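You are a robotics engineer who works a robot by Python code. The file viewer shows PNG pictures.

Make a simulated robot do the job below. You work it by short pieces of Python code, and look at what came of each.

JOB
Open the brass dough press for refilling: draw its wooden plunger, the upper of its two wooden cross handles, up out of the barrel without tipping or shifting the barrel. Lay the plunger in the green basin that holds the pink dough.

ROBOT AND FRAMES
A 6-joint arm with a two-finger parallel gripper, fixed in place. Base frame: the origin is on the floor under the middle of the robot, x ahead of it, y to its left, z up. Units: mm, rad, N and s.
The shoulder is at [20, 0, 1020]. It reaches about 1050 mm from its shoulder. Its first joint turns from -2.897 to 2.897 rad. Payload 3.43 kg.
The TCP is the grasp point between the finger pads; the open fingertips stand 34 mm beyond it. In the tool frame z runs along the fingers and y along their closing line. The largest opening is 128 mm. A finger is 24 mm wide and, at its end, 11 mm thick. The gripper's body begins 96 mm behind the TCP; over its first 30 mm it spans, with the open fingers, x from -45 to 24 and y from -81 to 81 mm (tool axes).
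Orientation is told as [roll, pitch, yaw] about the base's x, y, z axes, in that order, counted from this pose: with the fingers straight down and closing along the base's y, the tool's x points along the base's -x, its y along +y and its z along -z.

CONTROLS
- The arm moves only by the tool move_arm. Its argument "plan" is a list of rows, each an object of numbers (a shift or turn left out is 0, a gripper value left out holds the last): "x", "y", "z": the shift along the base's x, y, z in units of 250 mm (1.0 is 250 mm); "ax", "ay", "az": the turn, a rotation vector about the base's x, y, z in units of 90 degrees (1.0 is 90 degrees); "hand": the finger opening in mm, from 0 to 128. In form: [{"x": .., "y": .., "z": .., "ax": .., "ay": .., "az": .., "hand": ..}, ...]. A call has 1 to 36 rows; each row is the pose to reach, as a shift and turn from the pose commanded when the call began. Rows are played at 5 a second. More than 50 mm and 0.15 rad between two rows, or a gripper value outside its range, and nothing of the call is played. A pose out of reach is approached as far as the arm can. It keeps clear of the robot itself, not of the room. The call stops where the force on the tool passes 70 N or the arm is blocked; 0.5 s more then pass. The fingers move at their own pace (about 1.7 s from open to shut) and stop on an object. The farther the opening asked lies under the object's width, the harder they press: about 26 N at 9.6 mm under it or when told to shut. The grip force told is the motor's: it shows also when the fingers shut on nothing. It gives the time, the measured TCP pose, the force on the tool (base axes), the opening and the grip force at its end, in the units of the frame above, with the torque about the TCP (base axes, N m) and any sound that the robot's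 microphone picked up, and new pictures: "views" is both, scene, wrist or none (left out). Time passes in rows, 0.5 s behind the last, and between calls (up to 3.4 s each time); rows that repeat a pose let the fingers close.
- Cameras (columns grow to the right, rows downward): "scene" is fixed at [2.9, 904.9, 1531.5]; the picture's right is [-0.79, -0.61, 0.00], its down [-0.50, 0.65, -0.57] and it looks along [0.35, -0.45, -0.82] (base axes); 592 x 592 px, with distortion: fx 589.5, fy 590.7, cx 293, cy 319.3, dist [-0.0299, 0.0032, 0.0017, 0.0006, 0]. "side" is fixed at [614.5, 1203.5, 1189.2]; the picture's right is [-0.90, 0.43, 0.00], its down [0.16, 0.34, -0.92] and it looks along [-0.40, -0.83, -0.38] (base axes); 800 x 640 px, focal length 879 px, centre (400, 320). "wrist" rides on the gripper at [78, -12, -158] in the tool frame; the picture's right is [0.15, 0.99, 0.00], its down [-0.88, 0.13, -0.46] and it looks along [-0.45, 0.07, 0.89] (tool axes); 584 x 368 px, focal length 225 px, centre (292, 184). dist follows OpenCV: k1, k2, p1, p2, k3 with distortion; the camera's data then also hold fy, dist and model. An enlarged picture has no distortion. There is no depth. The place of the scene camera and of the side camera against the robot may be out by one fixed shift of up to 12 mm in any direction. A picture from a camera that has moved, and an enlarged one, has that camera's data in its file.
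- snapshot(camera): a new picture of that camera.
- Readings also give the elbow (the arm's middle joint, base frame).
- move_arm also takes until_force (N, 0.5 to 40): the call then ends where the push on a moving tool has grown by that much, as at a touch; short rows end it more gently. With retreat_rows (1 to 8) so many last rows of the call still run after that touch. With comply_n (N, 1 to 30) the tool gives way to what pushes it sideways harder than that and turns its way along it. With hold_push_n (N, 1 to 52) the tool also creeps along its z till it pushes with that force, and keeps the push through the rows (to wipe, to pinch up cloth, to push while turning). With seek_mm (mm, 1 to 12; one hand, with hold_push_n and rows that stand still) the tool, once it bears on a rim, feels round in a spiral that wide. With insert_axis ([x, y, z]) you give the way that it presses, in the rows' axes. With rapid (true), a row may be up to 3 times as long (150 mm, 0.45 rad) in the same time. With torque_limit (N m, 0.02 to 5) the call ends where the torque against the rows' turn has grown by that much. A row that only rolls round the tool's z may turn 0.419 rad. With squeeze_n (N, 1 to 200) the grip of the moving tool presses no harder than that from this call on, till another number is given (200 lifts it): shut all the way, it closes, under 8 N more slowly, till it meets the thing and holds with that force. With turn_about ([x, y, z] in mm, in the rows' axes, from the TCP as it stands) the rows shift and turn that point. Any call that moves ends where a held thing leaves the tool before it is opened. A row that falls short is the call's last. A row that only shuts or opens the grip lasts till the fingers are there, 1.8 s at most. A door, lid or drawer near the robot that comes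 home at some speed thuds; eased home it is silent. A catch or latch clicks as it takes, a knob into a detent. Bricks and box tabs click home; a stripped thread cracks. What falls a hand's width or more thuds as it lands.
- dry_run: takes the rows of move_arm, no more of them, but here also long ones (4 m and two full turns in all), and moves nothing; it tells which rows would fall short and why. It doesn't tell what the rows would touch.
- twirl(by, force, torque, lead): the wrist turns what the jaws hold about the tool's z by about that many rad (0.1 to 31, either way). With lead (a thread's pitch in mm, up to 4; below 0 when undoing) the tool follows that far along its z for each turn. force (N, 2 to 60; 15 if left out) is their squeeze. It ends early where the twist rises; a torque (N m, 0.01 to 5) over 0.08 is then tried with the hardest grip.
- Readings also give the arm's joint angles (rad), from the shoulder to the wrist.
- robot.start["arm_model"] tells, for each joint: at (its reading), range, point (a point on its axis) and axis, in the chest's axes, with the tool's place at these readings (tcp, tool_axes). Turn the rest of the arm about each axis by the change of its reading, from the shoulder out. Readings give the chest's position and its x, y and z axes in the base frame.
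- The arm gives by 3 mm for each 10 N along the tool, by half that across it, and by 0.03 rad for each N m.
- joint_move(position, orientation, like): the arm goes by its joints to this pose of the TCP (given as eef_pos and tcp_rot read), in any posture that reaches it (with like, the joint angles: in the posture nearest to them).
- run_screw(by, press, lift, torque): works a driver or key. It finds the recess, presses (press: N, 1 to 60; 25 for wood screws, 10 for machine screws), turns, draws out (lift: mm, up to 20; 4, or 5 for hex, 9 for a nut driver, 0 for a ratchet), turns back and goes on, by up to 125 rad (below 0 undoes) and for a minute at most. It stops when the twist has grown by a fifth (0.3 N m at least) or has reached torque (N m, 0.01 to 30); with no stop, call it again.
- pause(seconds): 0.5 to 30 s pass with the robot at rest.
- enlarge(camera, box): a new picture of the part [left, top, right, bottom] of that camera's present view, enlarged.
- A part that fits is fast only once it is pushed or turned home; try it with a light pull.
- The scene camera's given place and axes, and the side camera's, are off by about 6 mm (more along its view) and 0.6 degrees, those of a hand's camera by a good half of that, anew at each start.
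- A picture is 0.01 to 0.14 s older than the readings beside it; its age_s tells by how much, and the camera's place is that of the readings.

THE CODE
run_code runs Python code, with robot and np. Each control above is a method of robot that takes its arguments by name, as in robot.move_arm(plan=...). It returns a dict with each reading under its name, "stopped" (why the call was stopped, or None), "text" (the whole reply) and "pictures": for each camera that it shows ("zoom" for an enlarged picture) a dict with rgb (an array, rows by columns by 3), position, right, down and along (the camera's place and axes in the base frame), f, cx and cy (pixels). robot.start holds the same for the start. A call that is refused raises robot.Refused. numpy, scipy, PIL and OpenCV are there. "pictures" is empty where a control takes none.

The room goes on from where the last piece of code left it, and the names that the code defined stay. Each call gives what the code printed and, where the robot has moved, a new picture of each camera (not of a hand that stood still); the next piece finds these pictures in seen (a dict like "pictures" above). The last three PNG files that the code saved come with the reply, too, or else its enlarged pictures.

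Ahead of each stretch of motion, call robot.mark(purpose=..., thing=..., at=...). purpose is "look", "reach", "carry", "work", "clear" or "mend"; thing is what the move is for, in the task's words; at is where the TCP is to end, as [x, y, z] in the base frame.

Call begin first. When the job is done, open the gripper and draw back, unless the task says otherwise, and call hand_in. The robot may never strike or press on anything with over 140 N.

Request:
begin()

```text
The code runs in /workdir/runs/start0.
time: 0.0
eef_pos: [424.6, 321.3, 1007.7]
tcp_rot: [0.0, 0.0, 0.001]
contact_force: [0.2, -0.7, -0.2]
moment: [0.01, -0.01, -0.03]
finger_gap: 127.8
grip_force: 0.0
joint angles: [-0.67, 0.248, 0.0, 1.766, 0.0, 1.126, 0.67]
elbow: [126.6, 85.9, 1398.2]
chest position: [-0.2, -0.2, 1018.0]
chest axes: [[1.0, 0.0, -0.0003], [0.0, 1.0, 0.0], [0.0003, 0.0, 1.0]]
at 0 s; pictures: scene, wrist, side
```

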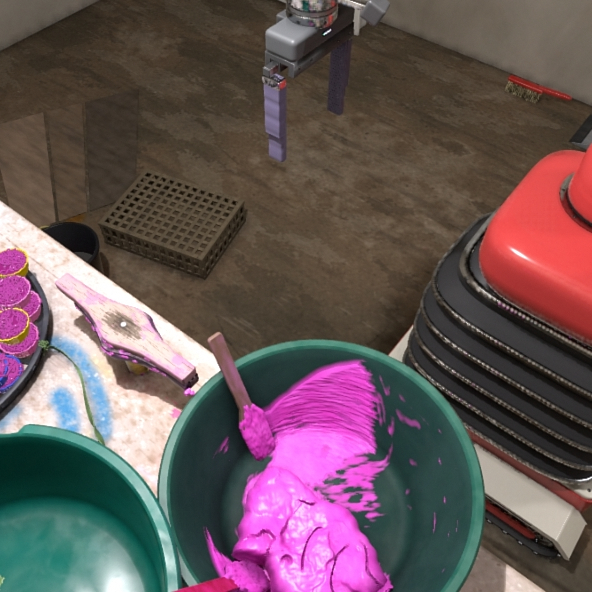

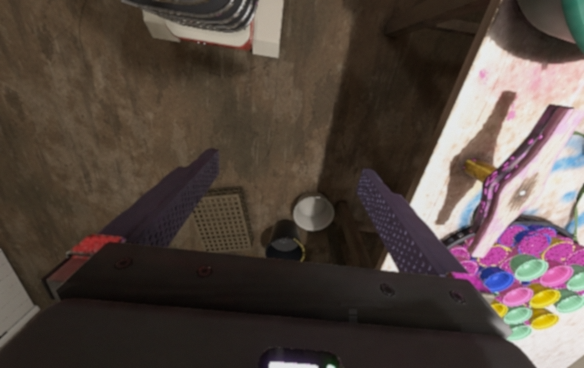

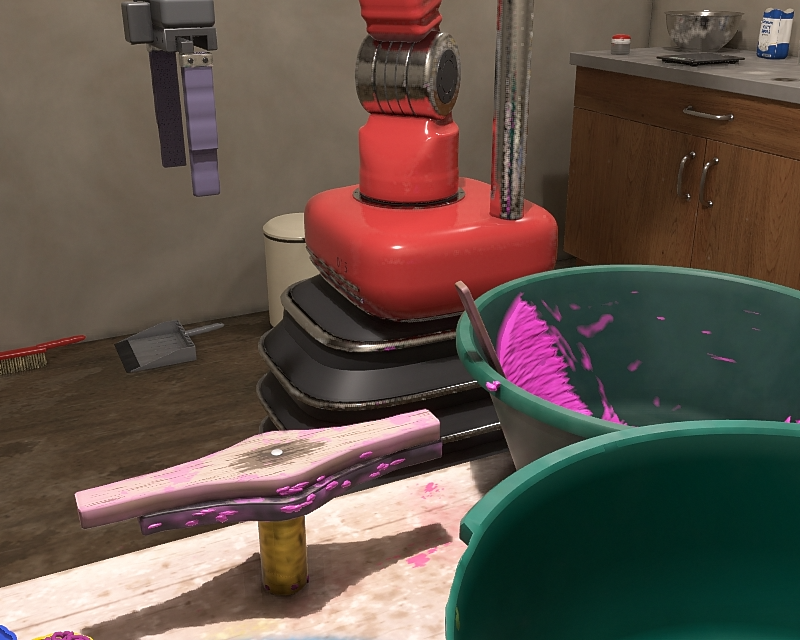

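```python
import numpy as np
from PIL import Image
print(robot.start.keys())
for k,v in robot.start['pictures'].items():
    print(k,{a:b for a,b in v.items() if a!='rgb'})
print(robot.start['arm_model'])
z1=robot.enlarge(camera='side',box=[60,380,460,640])
z2=robot.enlarge(camera='scene',box=[40,250,230,440])
z3=robot.enlarge(camera='wrist',box=[420,70,584,280])
for z in (z1,z2,z3):
    print({a:(b if a!='rgb' else b.shape) for a,b in z['pictures']['zoom'].items()})
```

```text
dict_keys(['stopped', 'text', 'time', 'eef_pos', 'tcp_rot', 'contact_force', 'moment', 'finger_gap', 'grip_force', 'joint angles', 'elbow', 'chest position', 'chest axes', 'pictures', 'arm_model'])
scene {'position': array([   2.9,  904.9, 1531.5]), 'right': array([-0.7893, -0.614 ,  0.    ]), 'down': array([-0.5038,  0.6478, -0.5714]), 'along': array([ 0.3508, -0.451 , -0.8207]), 'f': 589.5, 'cx': 293.0, 'cy': 319.3, 'fy': 590.7, 'dist': array([-0.0299,  0.0032,  0.0017,  0.0006,  0.    ]), 'model': 'radial', 'age_s': 0.118}
wrist {'position': array([ 347.9,  309.4, 1166.1]), 'right': array([-0.1455,  0.9893,  0.0022]), 'down': array([0.8811, 0.1286, 0.4552]), 'along': array([ 0.4501,  0.0682, -0.8904]), 'f': 224.6, 'cx': 292.0, 'cy': 184.0, 'age_s': 0.115}
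side {'position': array([ 614.5, 1203.5, 1189.2]), 'right': array([-0.903 ,  0.4296,  0.    ]), 'down': array([ 0.1639,  0.3446, -0.9243]), 'along': array([-0.3971, -0.8347, -0.3816]), 'f': 879.2, 'cx': 400.0, 'cy': 320.0, 'age_s': 0.129}
{'at': [-0.67056, 0.24871, 0.0, 1.76645, 0.00017, 1.12574, 0.66986], 'range': [[-2.86234, 2.86234], [-1.46608, 2.05949], [0.0, 0.0], [0.03491, 2.56563], [-2.86234, 2.86234], [-2.00713, 2.00713], [-3.00197, 3.00197]], 'point': [[19.8, 0.0, -173.5], [19.7, 0.0, 1.5], [42.7, 18.2, 117.3], [126.9, 85.0, 377.8], [231.2, 167.8, 358.8], [424.5, 321.0, 241.4], [424.5, 321.1, 171.4]], 'axis': [[0.0003, 0.0, -1.0], [-0.6214, 0.7835, -0.0001], [0.0, 0.0, 0.0], [-0.6214, 0.7835, -0.0001], [0.7075, 0.5611, -0.4296], [-0.6214, 0.7835, 0.0], [0.0009, 0.0006, -1.0]], 'slides': [False, False, False, False, False, False, False], 'tcp': [424.7, 321.2, -9.6], 'tool_axes': [[-1.0, -0.0007, -0.0009], [-0.0007, 1.0, 0.0006], [0.0009, 0.0006, -1.0]]}
{'position': array([ 614.5, 1203.5, 1189.2]), 'right': array([-0.903 ,  0.4296,  0.    ]), 'down': array([ 0.1639,  0.3446, -0.9243]), 'along': array([-0.3971, -0.8347, -0.3816]), 'f': 1758.4, 'cx': 680.0, 'cy': 0.0, 'age_s': 0.129, 'rgb': (640, 800, 3)}
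{'position': array([   2.9,  904.9, 1531.5]), 'right': array([-0.7893, -0.614 ,  0.    ]), 'down': array([-0.5038,  0.6478, -0.5714]), 'along': array([ 0.3508, -0.451 , -0.8207]), 'f': 1819.2, 'cx': 786.3, 'cy': 217.0, 'age_s': 0.118, 'rgb': (592, 592, 3)}
{'position': array([ 347.9,  309.4, 1166.1]), 'right': array([-0.1455,  0.9893,  0.0022]), 'down': array([0.8811, 0.1286, 0.4552]), 'along': array([ 0.4501,  0.0682, -0.8904]), 'f': 393.5, 'cx': 72.3, 'cy': 199.8, 'age_s': 0.115, 'rgb': (368, 584, 3)}
at 0 s; pictures: 002_zoom.png, 003_zoom.png, 004_zoom.png
```

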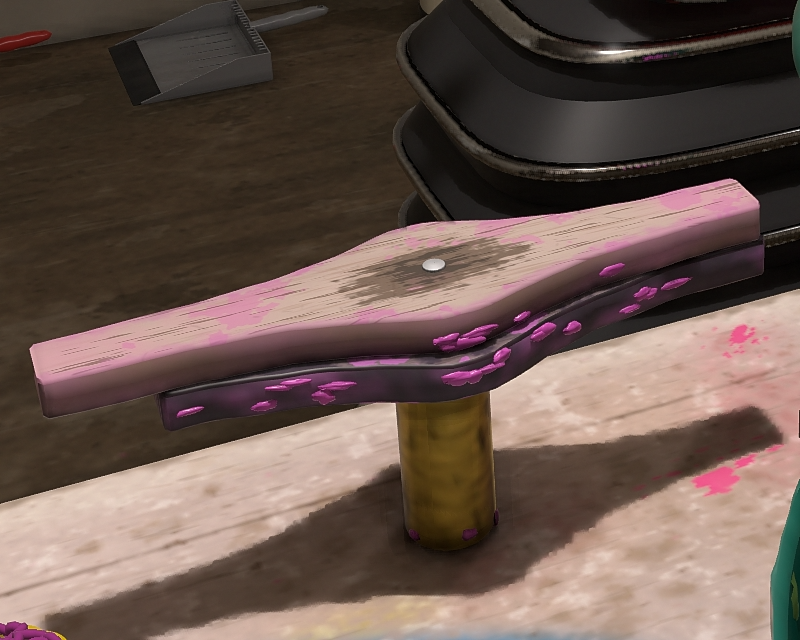

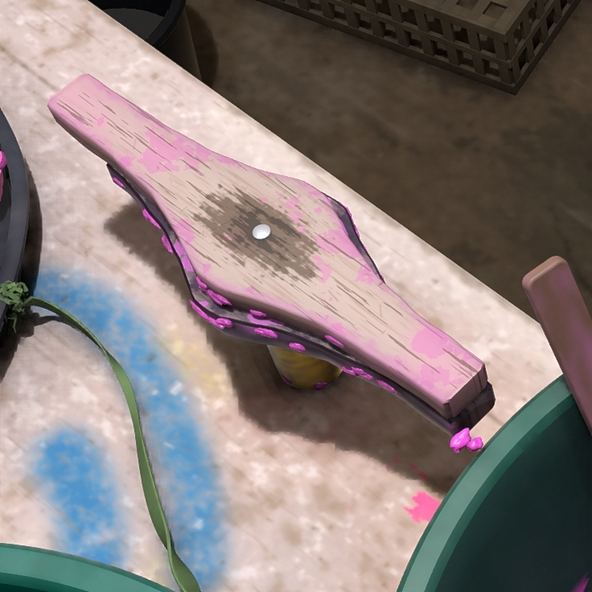

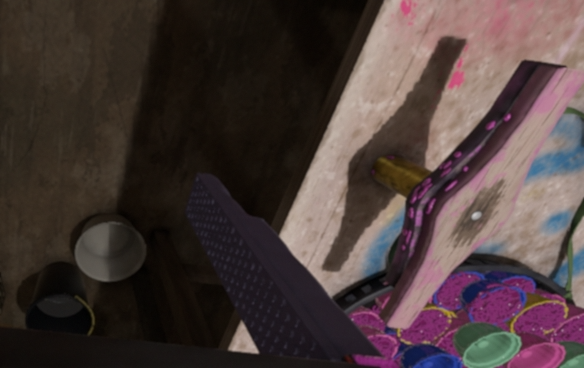

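```python
import cv2
S0=robot.start['pictures']
def ray(c,u,v):
    fy=c.get('fy',c['f'])
    if 'dist' in c and c['dist'] is not None:
        K=np.array([[c['f'],0,c['cx']],[0,fy,c['cy']],[0,0,1.]])
        p=cv2.undistortPoints(np.array([[[u,v]]],float),K,np.array(c['dist'],float))[0,0]
    else: p=[(u-c['cx'])/c['f'],(v-c['cy'])/fy]
    d=np.array(c['along'])+p[0]*np.array(c['right'])+p[1]*np.array(c['down'])
    return np.array(c['position'],float),d/np.linalg.norm(d)
def tri(*obs):
    A=np.zeros((3,3));b=np.zeros(3);R=[]
    for c,u,v in obs:
        o,d=ray(c,u,v);M=np.eye(3)-np.outer(d,d);A+=M;b+=M@o;R.append((o,M))
    p=np.linalg.solve(A,b)
    return p.round(1),[round(float(np.linalg.norm(M@(p-o))),1) for o,M in R]
def onz(c,u,v,z):
    o,d=ray(c,u,v);return (o+d*(z-o[2])/d[2]).round(1)
def proj(c,P):
    P=np.array(P,float)-np.array(c['position'])
    x=P@np.array(c['right']);y=P@np.array(c['down']);z=P@np.array(c['along'])
    x=x/z;y=y/z
    if 'dist' in c and c['dist'] is not None:
        k1,k2,p1,p2,k3=c['dist'];r2=x*x+y*y;s=1+k1*r2+k2*r2*r2+k3*r2**3
        x,y=x*s+2*p1*x*y+p2*(r2+2*x*x),y*s+p1*(r2+2*y*y)+2*p2*x*y
    return np.stack([c['cx']+c['f']*x,c['cy']+c.get('fy',c['f'])*y],-1)
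Z1,Z2,Z3=[z['pictures']['zoom'] for z in (z1,z2,z3)]
print('nail',tri((Z1,433,264),(Z2,261.5,231.5),(Z3,476,215)))
print('nail sc+side',tri((Z1,433,264),(Z2,261.5,231.5)))
print('nail wr+side',tri((Z1,433,264),(Z3,476,215)))
print('nail wr+scene',tri((Z2,261.5,231.5),(Z3,476,215)))
print('end+x near',tri((Z1,39,380),(Z2,48,104),(Z3,402,328)))
print('end+x far',tri((Z1,31,345),(Z2,86,73),(Z3,383,317)))
print('end-x near',tri((Z1,758,203),(Z2,447,406),(Z3,567,66)))
print('end-x far',tri((Z1,733,179),(Z2,485,364),(Z3,540,62)))
print('barrel foot',tri((Z1,451,530),(Z2,310,362),(Z3,383,170)))
for b in ([60,420,260,580],[280,380,480,540],[200,470,400,630]):
    robot.enlarge(camera='side',box=b)
```

```text
nail (array([464.1, 686.3, 867.5]), [2.2, 2.6, 2.4])
nail sc+side (array([463.9, 689. , 870.8]), [1.0, 1.0])
nail wr+side (array([462.7, 682.4, 867.7]), [0.0, 0.0])
nail wr+scene (array([465.5, 687.7, 864.4]), [1.5, 1.5])
end+x near (array([598.6, 696. , 864.8]), [3.1, 3.4, 3.0])
end+x far (array([596. , 673.4, 863.2]), [3.1, 5.1, 6.3])
end-x near (array([339.6, 692.5, 860.2]), [6.6, 7.8, 7.1])
end-x far (array([339.9, 669.3, 860.5]), [5.8, 7.1, 6.7])
barrel foot (array([466.3, 687.8, 754.1]), [3.4, 3.1, 3.3])
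at 0 s; pictures: 005_zoom.png, 006_zoom.png, 007_zoom.png
```

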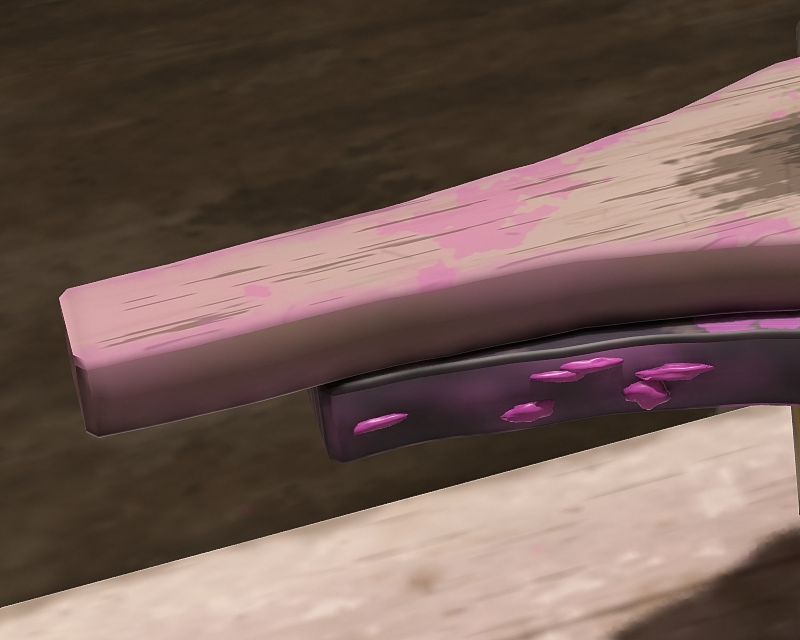

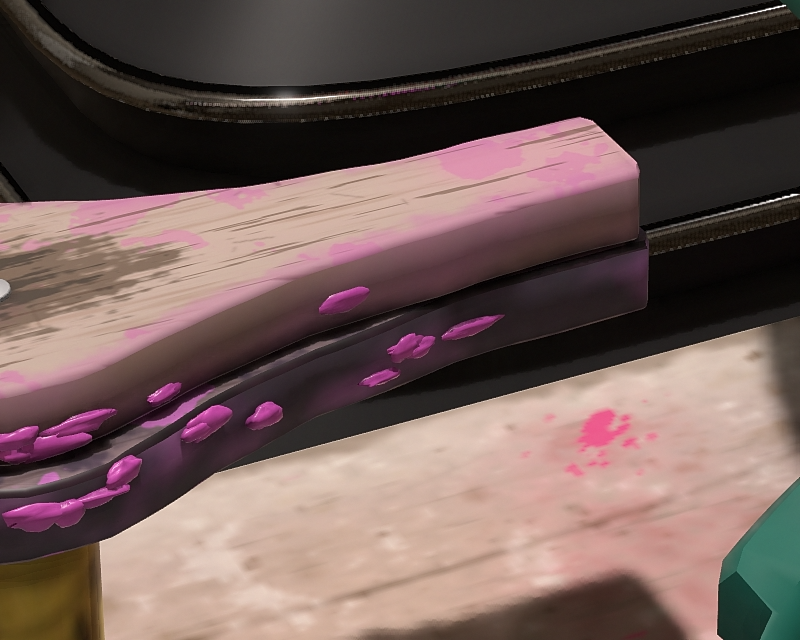

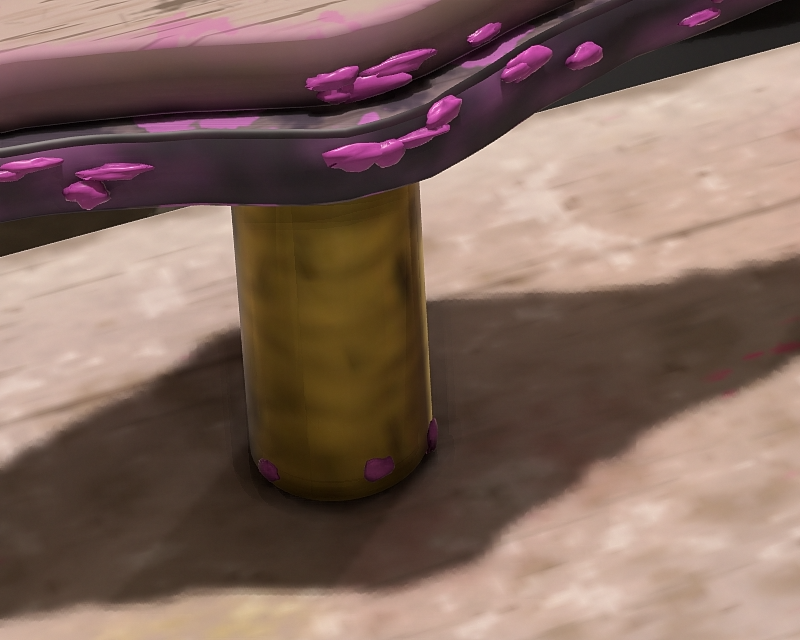

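```python
zb=robot.enlarge(camera='scene',box=[150,300,490,592])['pictures']['zoom']
zs=robot.enlarge(camera='side',box=[440,220,800,508])['pictures']['zoom']
zc=robot.enlarge(camera='scene',box=[170,430,332,592])['pictures']['zoom']
for z in (zb,zs,zc): print({a:(b if a!='rgb' else b.shape) for a,b in z.items()})
```

```text
{'position': array([   2.9,  904.9, 1531.5]), 'right': array([-0.7893, -0.614 ,  0.    ]), 'down': array([-0.5038,  0.6478, -0.5714]), 'along': array([ 0.3508, -0.451 , -0.8207]), 'f': 1019.3, 'cx': 249.0, 'cy': 75.9, 'age_s': 0.118, 'rgb': (592, 592, 3)}
{'position': array([ 614.5, 1203.5, 1189.2]), 'right': array([-0.903 ,  0.4296,  0.    ]), 'down': array([ 0.1639,  0.3446, -0.9243]), 'along': array([-0.3971, -0.8347, -0.3816]), 'f': 1953.8, 'cx': -88.9, 'cy': 222.2, 'age_s': 0.129, 'rgb': (640, 800, 3)}
{'position': array([   2.9,  904.9, 1531.5]), 'right': array([-0.7893, -0.614 ,  0.    ]), 'down': array([-0.5038,  0.6478, -0.5714]), 'along': array([ 0.3508, -0.451 , -0.8207]), 'f': 2139.7, 'cx': 449.6, 'cy': -401.2, 'age_s': 0.118, 'rgb': (592, 592, 3)}
at 0 s; pictures: 008_zoom.png, 009_zoom.png, 010_zoom.png
```

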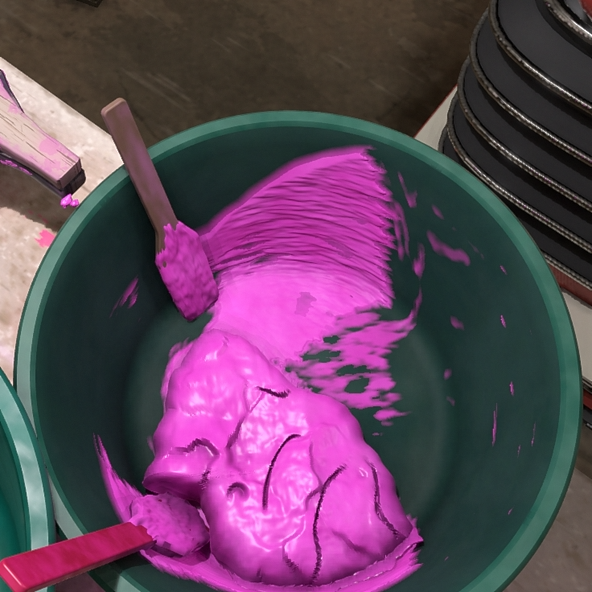

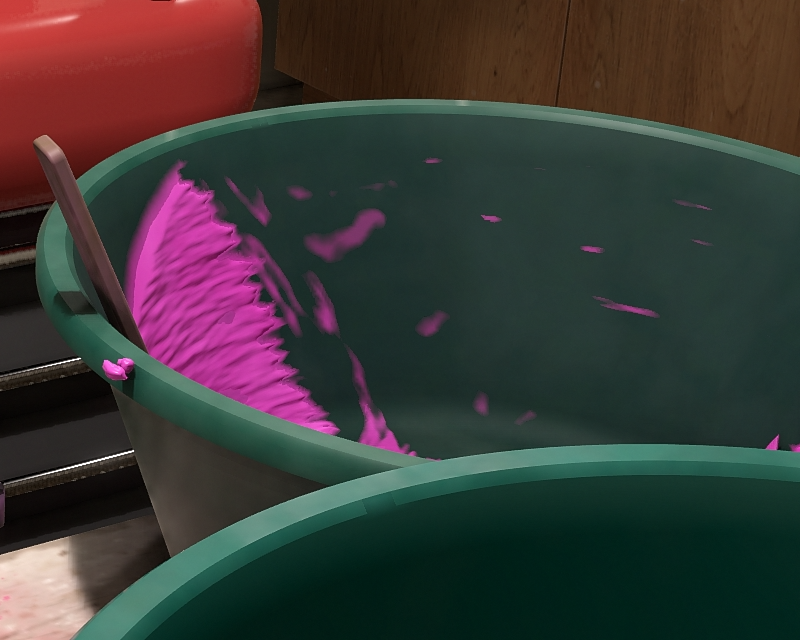

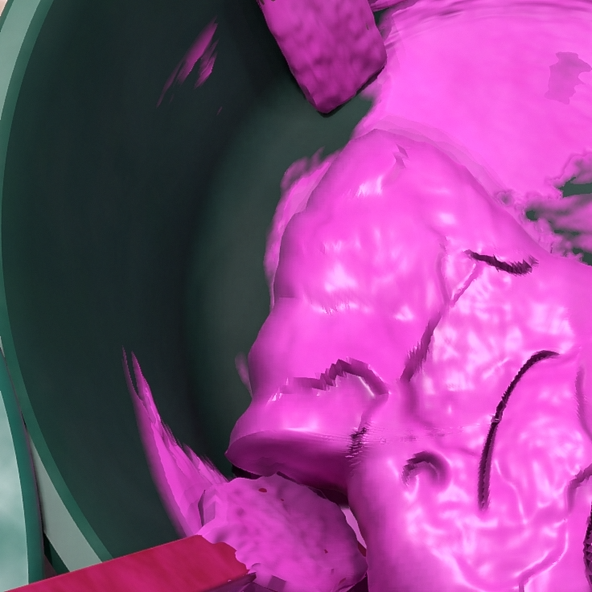

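```python
from scipy.optimize import least_squares
print('spatula top',tri((zb,113,103),(zs,43,142)))
print('crumb rim',tri((zb,69,201),(zs,118,369)))
print('smear top',tri((zb,367,147),(zs,182,163)))
print('spot',tri((zb,457,323),(zs,432,323)))
print('spot2',tri((zb,503,320),(zs,490,218)))
print('spot3',tri((zb,512,387),(zs,592,249)))
print('spot4',tri((zb,448,375),(zs,481,404)))
print('spot5',tri((zb,494,425),(zs,626,306)))
pb=[(290,111),(200,125),(100,185),(40,265),(15,370),(400,132),(500,198),(560,290),(581,390),(562,500),(505,590)]
ps=[(37,260),(75,183),(160,133),(300,104),(450,100),(600,112),(750,143),(798,158)]
def res(p):
    r=[]
    for c,L in((zb,pb),(zs,ps)):
        t=np.linspace(0,2*np.pi,3000)
        P=np.stack([p[0]+p[3]*np.cos(t),p[1]+p[3]*np.sin(t),p[2]+0*t],1)
        q=proj(c,P)
        for u,v in L: r.append(np.min(np.hypot(q[:,0]-u,q[:,1]-v))*(1 if c is zb else .6))
    return r
f=least_squares(res,[130,740,930,180],diff_step=1e-3);print(f.x,np.round(f.fun,1))
for n,(u,v) in dict(spat_tip=(193,319),floor_l=(130,400),floor_r=(447,400),floor_t=(280,265),floor_r2=(420,500),d1=(215,332),d2=(290,380),d3=(345,410),d4=(385,480),d5=(420,530),d6=(145,480),d7=(300,580),red=(5,575),red2=(150,535)).items():
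    print(n,[onz(zb,u,v,z) for z in (760,800,850,930)])
```

```text
spatula top (array([306.6, 663.4, 961.3]), [1.9, 1.9])
crumb rim (array([307.3, 717.6, 900.9]), [1.4, 1.4])
smear top (array([171.6, 547.9, 891.9]), [2.8, 2.8])
spot (array([ 56.1, 585.5, 808.5]), [3.8, 3.8])
spot2 (array([ 28.6, 584.4, 854.6]), [3.5, 3.5])
spot3 (array([2.000e-01, 6.190e+02, 8.479e+02]), [3.4, 3.4])
spot4 (array([ 42.9, 609.6, 775.4]), [4.5, 4.5])
spot5 (array([ -2.8, 640.8, 828.4]), [4.0, 4.0])
[120.89423436 703.52764495 900.19683918 179.49323778] [3.2 2.5 2.8 1.2 1.8 2.7 1.7 2.1 2.  0.2 3.  7.7 2.7 3.6 2.8 1.7 1.8 0.5
 0.5]
spat_tip [array([223.8, 693.1, 760. ]), array([212.3, 704. , 800. ]), array([198. , 717.8, 850. ]), array([175.1, 739.7, 930. ])]
floor_l [array([220.5, 771.5, 760. ]), array([209.2, 778.4, 800. ]), array([195.1, 787. , 850. ]), array([172.6, 800.9, 930. ])]
floor_r [array([ 31.6, 624.5, 760. ]), array([ 30.1, 639.1, 800. ]), array([ 28.3, 657.2, 850. ]), array([ 25.3, 686.3, 930. ])]
floor_t [array([197.2, 613.9, 760. ]), array([187.1, 629. , 800. ]), array([174.5, 647.9, 850. ]), array([154.3, 678.1, 930. ])]
floor_r2 [array([  9.3, 697.5, 760. ]), array([  9. , 708.3, 800. ]), array([  8.5, 721.7, 850. ]), array([  7.9, 743.2, 930. ])]
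d1 [array([203.4, 690.7, 760. ]), array([193. , 701.8, 800. ]), array([180. , 715.7, 850. ]), array([159.2, 737.9, 930. ])]
d2 [array([134.2, 685.1, 760. ]), array([127.4, 696.5, 800. ]), array([118.9, 710.7, 850. ]), array([105.3, 733.5, 930. ])]
d3 [array([ 88.1, 678. , 760. ]), array([ 83.7, 689.7, 800. ]), array([ 78.2, 704.4, 850. ]), array([ 69.3, 728. , 930. ])]
d4 [array([ 36.6, 701.5, 760. ]), array([ 34.9, 712. , 800. ]), array([ 32.7, 725.2, 850. ]), array([ 29.2, 746.3, 930. ])]
d5 [array([ -1.4, 714.5, 760. ]), array([ -1.2, 724.3, 800. ]), array([ -0.9, 736.7, 850. ]), array([-5.000e-01,  7.564e+02,  9.300e+02])]
d6 [array([173.5, 808. , 760. ]), array([164.7, 813. , 800. ]), array([153.6, 819.3, 850. ]), array([135.9, 829.4, 930. ])]
d7 [array([ 46.4, 792.1, 760. ]), array([ 44.1, 797.9, 800. ]), array([ 41.3, 805.2, 850. ]), array([ 36.8, 816.9, 930. ])]
red [array([208.3, 914.1, 760. ]), array([197.7, 913.7, 800. ]), array([184.4, 913.1, 850. ]), array([163.1, 912.1, 930. ])]
red2 [array([146.4, 833.6, 760. ]), array([139. , 837.3, 800. ]), array([129.7, 841.9, 850. ]), array([114.8, 849.3, 930. ])]
at 0 s; pictures: none, as the robot has not moved
```

```python
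from scipy.spatial.transform import Rotation as Rot
from PIL import ImageDraw
R0=np.diag([-1.,1,-1])
def toolR(rpy): return Rot.from_euler('xyz',rpy).as_matrix()@R0
def tips(r,gap=None):
    R=toolR(r['tcp_rot']);p=np.array(r['eef_pos']);g=(gap or r['finger_gap'])/2
    return np.array([p+R@np.array([x,s*y,34]) for s in(-1,1) for x,y in((-12,g),(12,g),(12,g+11),(-12,g+11))])
def over(c,pts,name,scale=1,col=(0,255,0)):
    im=Image.fromarray(c['rgb']).resize((c['rgb'].shape[1]*scale,c['rgb'].shape[0]*scale),Image.LANCZOS);d=ImageDraw.Draw(im)
    for u,v in proj(c,pts)*scale: d.ellipse([u-2,v-2,u+2,v+2],fill=col)
    im.save(name)
T=tips(robot.start)
a=robot.enlarge(camera='wrist',box=[170,110,410,260])['pictures']['zoom'];over(a,T,'a.png',2)
b=robot.enlarge(camera='side',box=[120,110,260,222])['pictures']['zoom'];over(b,T,'b.png')
c=robot.enlarge(camera='scene',box=[250,70,360,180])['pictures']['zoom'];over(c,T,'c.png')
out=[(48,104),(86,73),(130,99),(180,130),(220,155),(270,172),(305,182),(325,195),(340,212),(360,250),(385,285),(430,325),(485,364),(447,406),(400,377),(340,338),(280,313),(235,298),(210,283),(196,262),(185,238),(160,205),(110,155)]
for u,v in out: print((u,v),onz(Z2,u,v,868))
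print('nail',onz(Z2,261.5,231.5,869))
```

```text
(48, 104) [596.4 700.4 868. ]
(86, 73) [597.1 677.4 868. ]
(130, 99) [568.7 675.  868. ]
(180, 130) [536.4 673.  868. ]
(220, 155) [511.1 671.4 868. ]
(270, 172) [486.  664.1 868. ]
(305, 182) [469.4 658.2 868. ]
(325, 195) [457.1 657.7 868. ]
(340, 212) [445.  660.2 868. ]
(360, 250) [423.3 669.1 868. ]
(385, 285) [401.7 675.3 868. ]
(430, 325) [372. 678. 868.]
(485, 364) [340.3 677.6 868. ]
(447, 406) [338.9 702.  868. ]
(400, 377) [364.1 704.1 868. ]
(340, 338) [397.7 706.1 868. ]
(280, 313) [427.  713.1 868. ]
(235, 298) [448.  719.8 868. ]
(210, 283) [462.3 721.2 868. ]
(196, 262) [475.4 717.5 868. ]
(185, 238) [488.8 712.  868. ]
(160, 205) [511.2 706.8 868. ]
(110, 155) [550.6 702.2 868. ]
nail [464.1 689.2 869. ]
at 0 s; pictures: a.png, b.png, c.png
```

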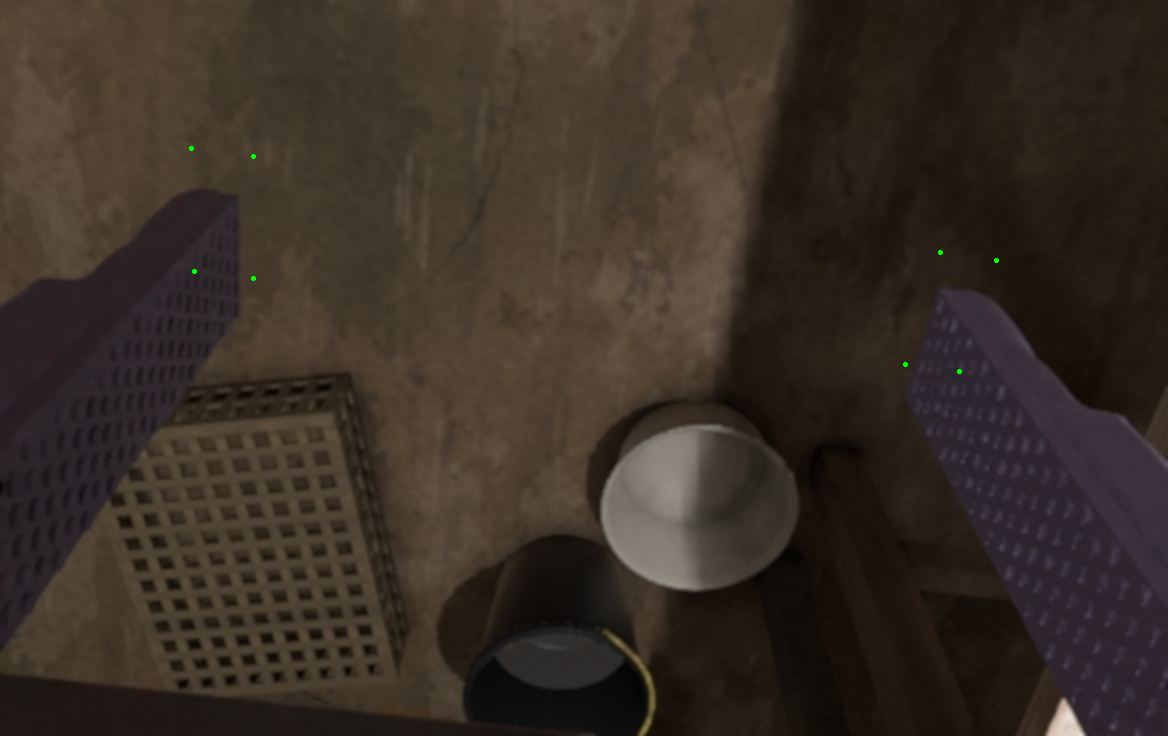

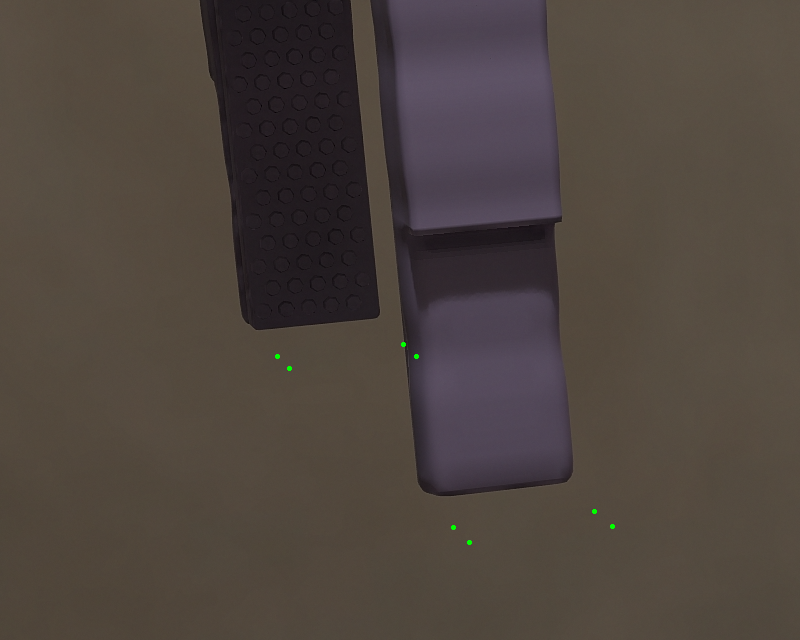

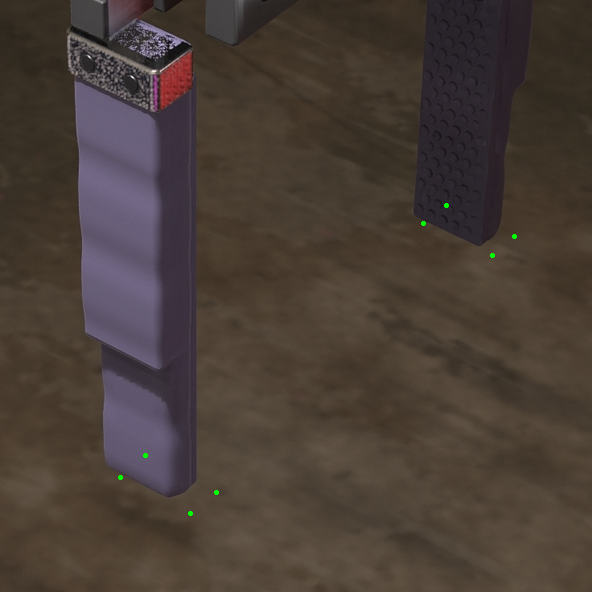

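```python
cur=dict(p=np.array(robot.start['eef_pos'],float),R=Rot.from_euler('xyz',robot.start['tcp_rot']),h=128.)
def smooth(n):
    t=np.arange(1,n+1)/n
    return 0.5-0.5*np.cos(np.pi*t)
def mkrows(P,Rs=None,H=None):
    rows=[]
    for i,p in enumerate(P):
        d=(np.array(p)-cur['p'])/250
        row=dict(x=float(d[0]),y=float(d[1]),z=float(d[2]))
        if Rs is not None:
            rv=(Rs[i]*cur['R'].inv()).as_rotvec()/(np.pi/2)
            row.update(ax=float(rv[0]),ay=float(rv[1]),az=float(rv[2]))
        if H is not None: row['hand']=float(H[i])
        rows.append(row)
    return rows
def show(r):
    print({k:r.get(k) for k in('stopped','time','eef_pos','tcp_rot','contact_force','moment','finger_gap','grip_force','joint angles')})
def go(P,Rs=None,H=None,**kw):
    r=robot.move_arm(plan=mkrows(P,Rs,H),**kw)
    if r['stopped'] is None:
        cur['p']=np.array(P[-1],float)
        if Rs is not None: cur['R']=Rs[-1]
    else:
        cur['p']=np.array(r['eef_pos'],float);cur['R']=Rot.from_euler('xyz',r['tcp_rot'])
    print(r['text'])
    return r
def bez(ctrl,s):
    c=[np.array(x,float) for x in ctrl];out=[]
    for t in s:
        q=c
        while len(q)>1:q=[(1-t)*a+t*b for a,b in zip(q[:-1],q[1:])]
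        out.append(q[0])
    return np.array(out)
tgt=np.array([464.,686.,932.])
s=smooth(16)
P=bez([cur['p'],[450,540,1000],[464,686,985],tgt],s)
print(np.linalg.norm(np.diff(np.vstack([cur['p'],P]),axis=0),axis=1).round(0))
H=128+(88-128)*s
print(robot.dry_run(plan=mkrows(P,None,H))['text'])
robot.mark(purpose='reach',thing='wooden plunger',at=tgt.tolist())
r1=go(P,None,H,views='both')
```

```text
[ 6. 19. 29. 38. 43. 46. 45. 41. 35. 28. 21. 15. 10.  7.  4.  2.]
would fall short: row 10, 11, 12, 13, 14, 15, 16 (row 10: the arm is stretched; short by 5.0 mm and 0.0 rad; no clear posture reaches the last pose from here; it does with the tool turned by [0.524, 0.0, 0.0] rad about the base axes)
time: 3.4
eef_pos: [460.9, 642.0, 975.1]
tcp_rot: [0.003, -0.001, -0.004]
contact_force: [0.1, -0.5, -0.1]
moment: [0.02, 0.02, 0.01]
finger_gap: 100.2
grip_force: 0.0
joint angles: [-0.97, 1.176, 0.0, 0.264, 0.0, 1.696, 0.972]
elbow: [237.5, 315.1, 1134.5]
out of reach, approached as far as the arm can: row 10 (row 10: the arm is stretched; short by 5.0 mm and 0.0 rad)
joints allow a turn about the tool's z of: [1.92, -3.84]
chest position: [-0.1, -0.2, 1018.0]
chest axes: [[1.0, 0.0, -0.0004], [0.0, 1.0, -0.0001], [0.0004, 0.0001, 1.0]]
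at 3 s; pictures: scene, wrist, side
```

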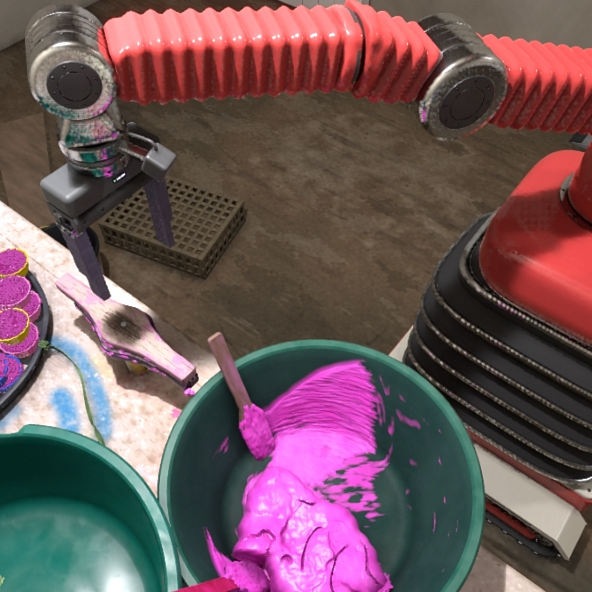

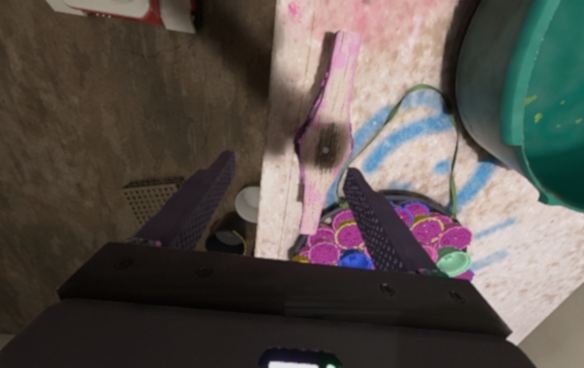

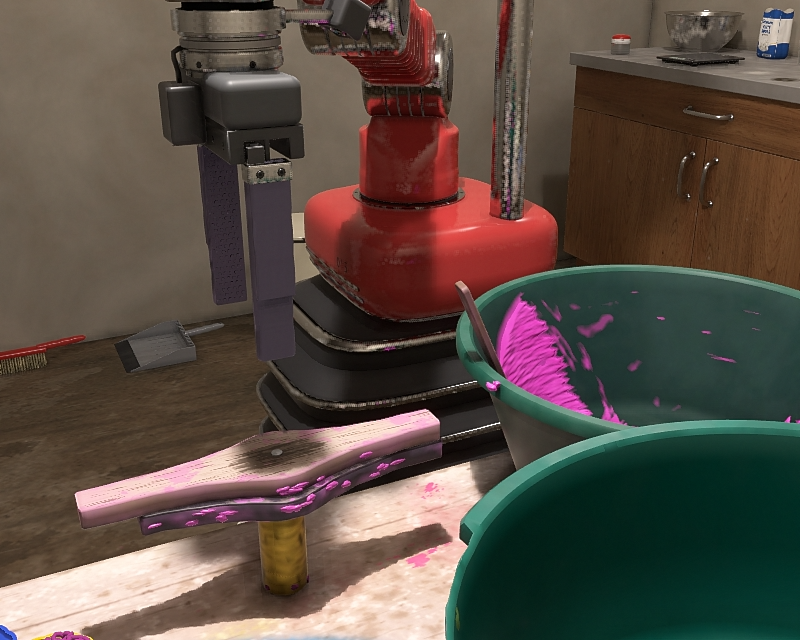

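```python
S1=seen
for th in (20,23,25,28,30,35):
    R=Rot.from_euler('y',-th,degrees=True)
    zt=R.apply([0,0,-1])
    for z in (892,1002):
        w=np.array([457,686,z])-251*zt
        rows=mkrows([[457,686,z]],[R])
        print(th,z,zt.round(2),round(np.linalg.norm(w-[19.6,0,1019.5]),1),robot.dry_run(plan=rows)['text'][:110])
print('now',np.linalg.norm(np.array(r1['eef_pos'])+[0,0,251]-[19.6,0,1019.5]))
e1=robot.enlarge(camera='scene',box=[30,100,200,270])['pictures']['zoom']
e2=robot.enlarge(camera='side',box=[150,0,400,200])['pictures']['zoom']
e3=robot.enlarge(camera='wrist',box=[200,100,400,226])['pictures']['zoom']
cp=S1['wrist']['position'];print(cp,proj(e1,cp),proj(e2,cp))
```

```text
20 892 [ 0.34  0.   -0.94] 778.4 every row is in reach
20 1002 [ 0.34  0.   -0.94] 801.2 every row is in reach
23 892 [ 0.39  0.   -0.92] 772.3 every row is in reach
23 1002 [ 0.39  0.   -0.92] 794.6 every row is in reach
25 892 [ 0.42  0.   -0.91] 768.4 every row is in reach
25 1002 [ 0.42  0.   -0.91] 790.2 every row is in reach
28 892 [ 0.47  0.   -0.88] 762.6 every row is in reach
28 1002 [ 0.47  0.   -0.88] 783.8 every row is in reach
30 892 [ 0.5   0.   -0.87] 758.9 every row is in reach
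30 1002 [ 0.5   0.   -0.87] 779.6 every row is in reach
35 892 [ 0.57  0.   -0.82] 750.2 every row is in reach
35 1002 [ 0.57  0.   -0.82] 769.5 every row is in reach
now 805.973479712577
[ 382.4  628.4 1134.5] [462.25120454 263.93627889] [622.22048417 143.27047629]
at 3 s; pictures: scene, wrist, side, 029_zoom.png, 030_zoom.png, 031_zoom.png
```

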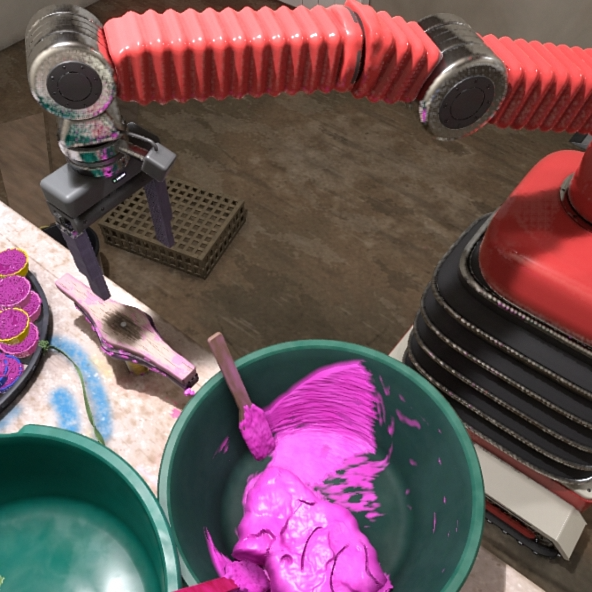

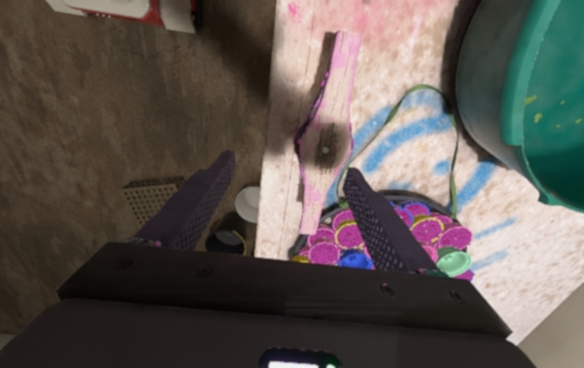

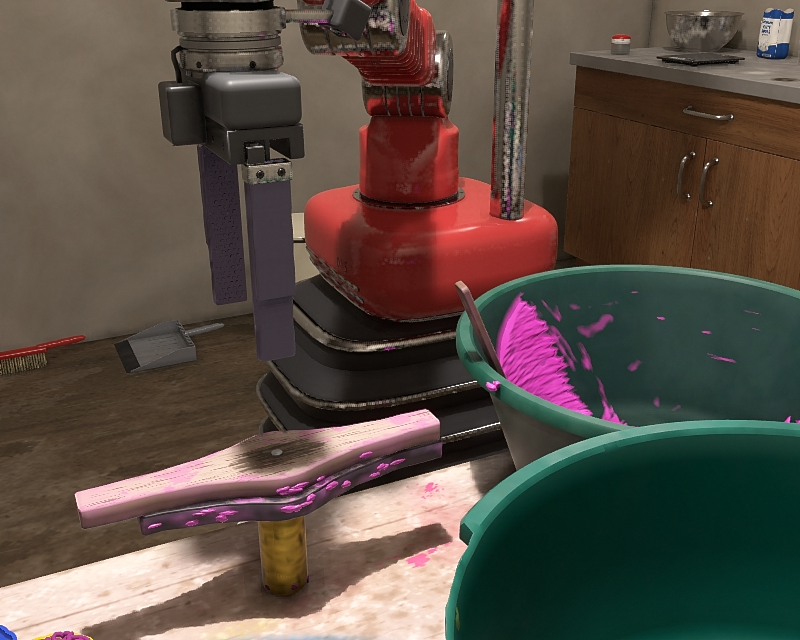

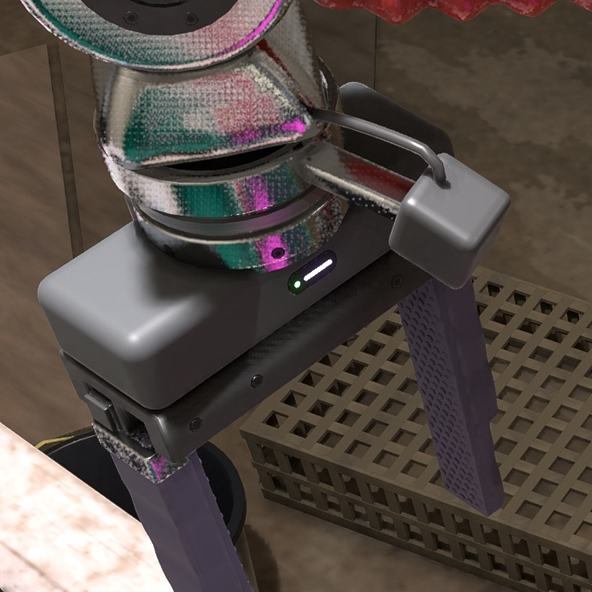

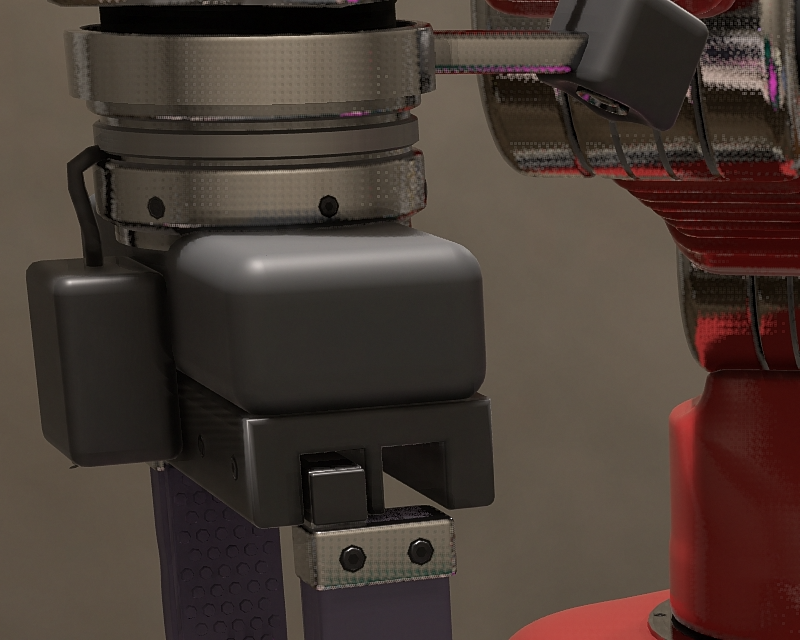

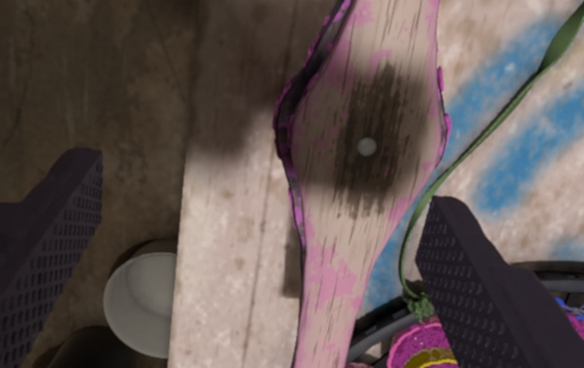

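```python
f1=robot.enlarge(camera='side',box=[190,260,340,380])['pictures']['zoom']
f2=robot.enlarge(camera='scene',box=[80,225,190,335])['pictures']['zoom']
f3=robot.enlarge(camera='wrist',box=[270,20,410,108])['pictures']['zoom']
T1=tips(r1)
over(f1,T1,'a.png');over(f2,T1,'b.png');over(e3,T1,'c.png',2)
print(tri((Z3,476,215),(e3,367,146.5)))
```

```text
(array([464.5, 683.9, 866.8]), [1.3, 1.3])
at 3 s; pictures: a.png, b.png, c.png
```

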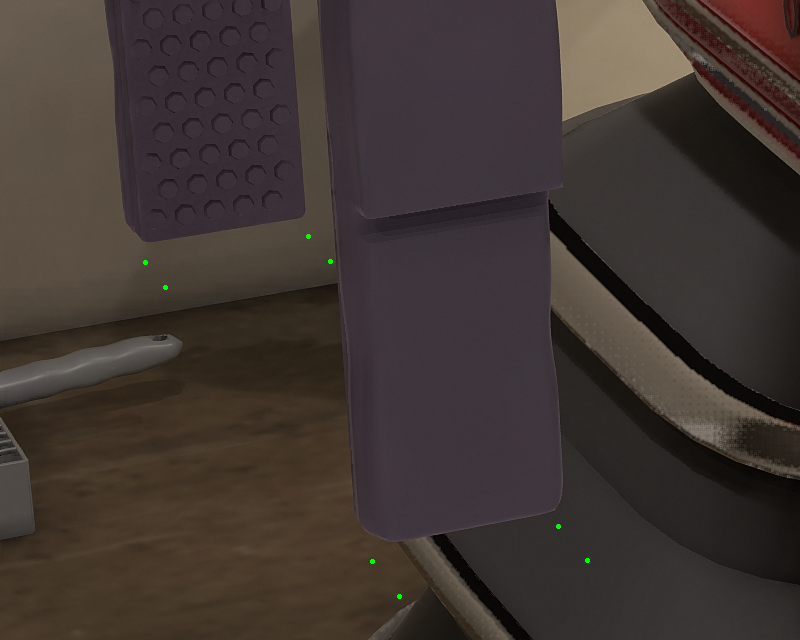

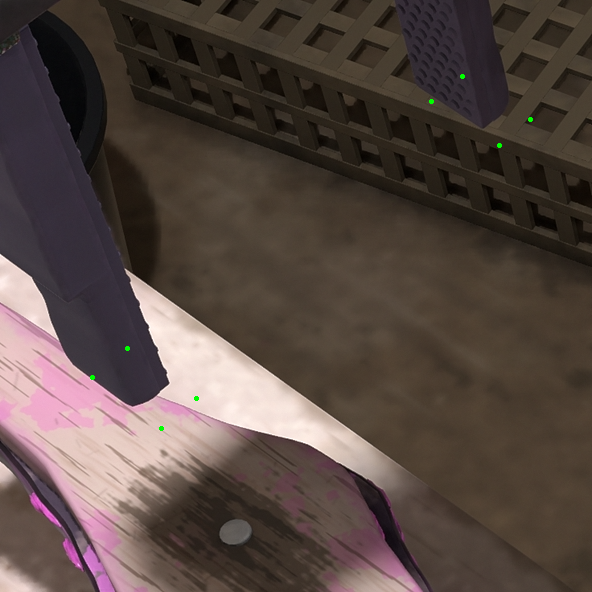

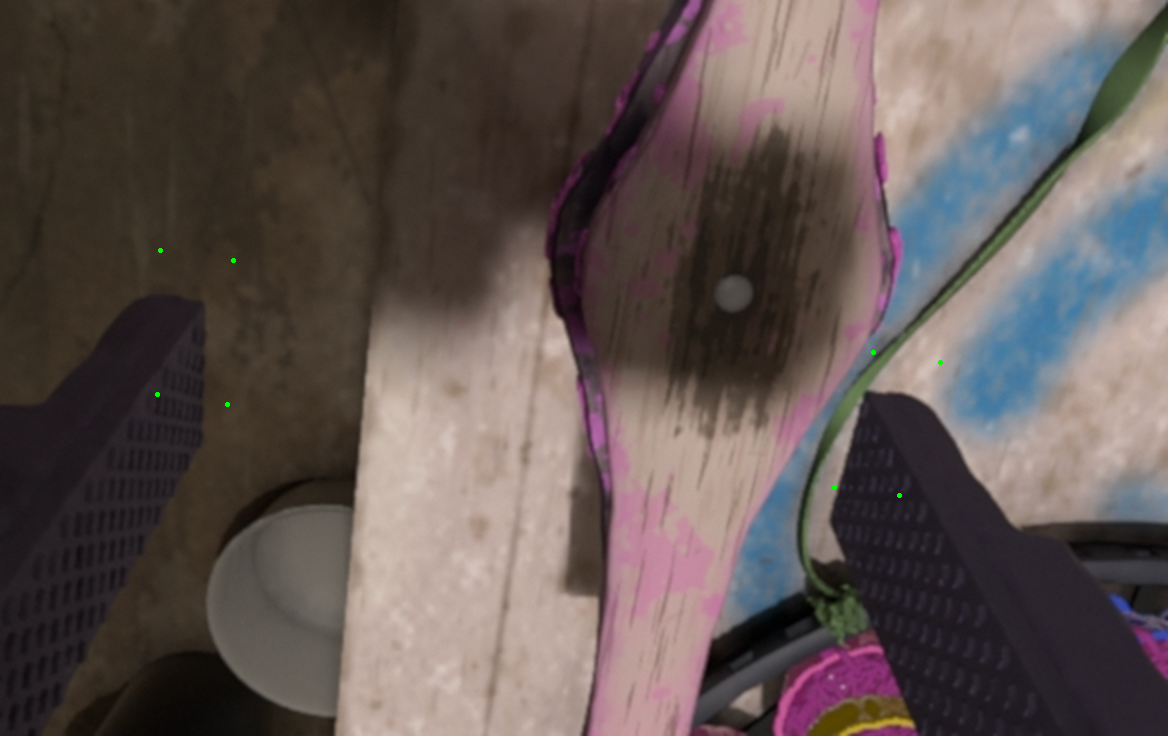

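```python
def kind(c):
    p=np.array(c['position'])
    return 0 if abs(p[2]-1531.5)<1 else (1 if abs(p[1]-1203.5)<1 else 2)
def corr(c,x,r=None):
    k=kind(c);d=x[6*k:6*k+3];w=x[6*k+3:6*k+6]
    A=np.array([c['right'],c['down'],c['along']],float).T
    A2=A@Rot.from_rotvec(w).as_matrix()
    o=dict(c);o.update(position=np.array(c['position'])+A@d,right=A2[:,0],down=A2[:,1],along=A2[:,2]);return o
r0=robot.start
FO=[(a,r0,-1,1,119,98),(a,r0,-1,-1,119,158),(a,r0,1,1,470,144.5),(a,r0,1,-1,454,200),
    (b,r0,-1,-1,256,330),(b,r0,-1,1,380,318),(c,r0,-1,-1,414,216),(c,r0,-1,1,482,246),(c,r0,1,1,196,484),
    (e3,r1,-1,1,102.5,151),(e3,r1,-1,-1,101,221),(e3,r1,1,1,433,196),(e3,r1,1,-1,415.5,261),
    (f1,r1,-1,-1,145,242),(f1,r1,-1,1,305,217),(f2,r1,-1,-1,417,84),(f2,r1,-1,1,484,128),(f2,r1,1,1,169,383)]
PO={'nail':[(Z1,433.5,264.5),(f2,235.5,532),(Z3,476,215),(e3,367,146.7)],
    'spat':[(zb,113,103),(zs,43,142)],'crumb':[(zb,69,201),(zs,118,369)],'s1':[(zb,457,323),(zs,432,323)],
    's2':[(zb,503,320),(zs,490,218)],'s3':[(zb,512,387),(zs,592,249)],'s4':[(zb,448,375),(zs,481,404)],'s5':[(zb,494,425),(zs,626,306)],
    'splat':[(Z1,715,481),(Z2,422,506),(Z3,458,78)]}
def solve(Lsig=3):
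    names=list(PO)
    def res(x):
        r=[]
        for cam,rr,sy,sx,u,v in FO:
            P=np.array(rr['eef_pos'])+toolR(rr['tcp_rot'])@np.array([sx*x[20],sy*(rr['finger_gap']/2+x[19]),x[18]])
            cc=corr(cam,x);dist=np.linalg.norm(P-cc['position'])
            r+=list((proj(cc,P)-[u,v])*dist/cc['f']/0.6)
        for i,n in enumerate(names):
            P=x[21+3*i:24+3*i]
            for cam,u,v in PO[n]:
                cc=corr(cam,x);dist=np.linalg.norm(P-cc['position'])
                r+=list((proj(cc,P)-[u,v])*dist/cc['f']/(0.6 if n.startswith('nail') else 1.5))
        for k,(sp,sr) in enumerate(((5,.007),(5,.007),(2.5,.004))):
            r+=list(x[6*k:6*k+3]/sp)+list(x[6*k+3:6*k+6]/sr)
        r+=[(x[18]-34)/Lsig,x[19]/1,(x[20]-12)/.5]
        return np.array(r)
    x0=np.concatenate([np.zeros(18),[34,0,12]]+[tri(*PO[n])[0] for n in names])
    f=least_squares(res,x0,x_scale='jac')
    C=np.linalg.inv(f.jac.T@f.jac);sd=np.sqrt(np.diag(C))
    np.set_printoptions(suppress=True,precision=3,linewidth=160)
    print('cams',f.x[:18].reshape(3,6));print('finger',f.x[18:21],sd[18:21]);print('res',f.fun.round(1))
    for i,n in enumerate(names):print(n,f.x[21+3*i:24+3*i].round(1),sd[21+3*i:24+3*i].round(1))
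    return f.x
X=solve()
```

```text
cams [[ 1.278  2.031 -1.047  0.002  0.005 -0.007]
 [-2.595  1.642 -2.276 -0.003  0.009  0.001]
 [ 2.412 -5.359 -0.784 -0.001 -0.003  0.007]]
finger [31.031  1.095 11.741] [1.808 0.25  0.148]
res [-1.7 -0.4 -1.2 -0.9 -0.5 -1.  -1.  -1.6  0.1 -0.   0.4  0.   0.1 -0.4 -0.6  0.4  0.9  0.   1.3  0.9  1.   0.7  1.2  0.5  0.7  0.7 -0.7 -0.  -0.4 -0.2 -0.6
  0.1 -0.8  0.   0.   0.4  0.2  0.3  0.5 -0.7 -0.2  0.3  0.8 -0.2 -0.  -0.3  0.2  0.2  0.   0.1 -0.  -0.  -0.   0.  -0.  -0.  -0.   0.2 -0.2 -0.1 -0.   0.4
 -0.4 -0.2  0.  -0.4  0.4  0.2  0.  -0.   0.   0.   0.4 -0.   1.   0.4  0.1  1.   0.3  0.4 -0.2  0.2  0.7 -0.9 -0.5  0.3 -0.5 -0.4  1.2  0.2  1.  -2.1 -0.3
 -0.2 -0.7  1.8 -1.   1.1 -0.5]
nail [461.1 685.8 864.5] [0.5 0.5 1.9]
spat [302.6 661.2 957.2] [1.3 1.6 2.5]
crumb [303.2 715.2 895.6] [1.3 1.5 2.6]
s1 [ 49.  582.3 802.5] [1.6 2.1 3.6]
s2 [ 21.6 581.6 849.5] [1.6 2.2 3.5]
s3 [ -7.1 616.5 842.5] [1.7 2.1 3.7]
s4 [ 35.5 606.3 768.7] [1.7 2.1 3.7]
s5 [-10.5 638.2 822.6] [1.8 2.  3.7]
splat [360.5 709.9 754.5] [1.  1.1 2.3]
at 3 s; pictures: none, as the robot has not moved
```

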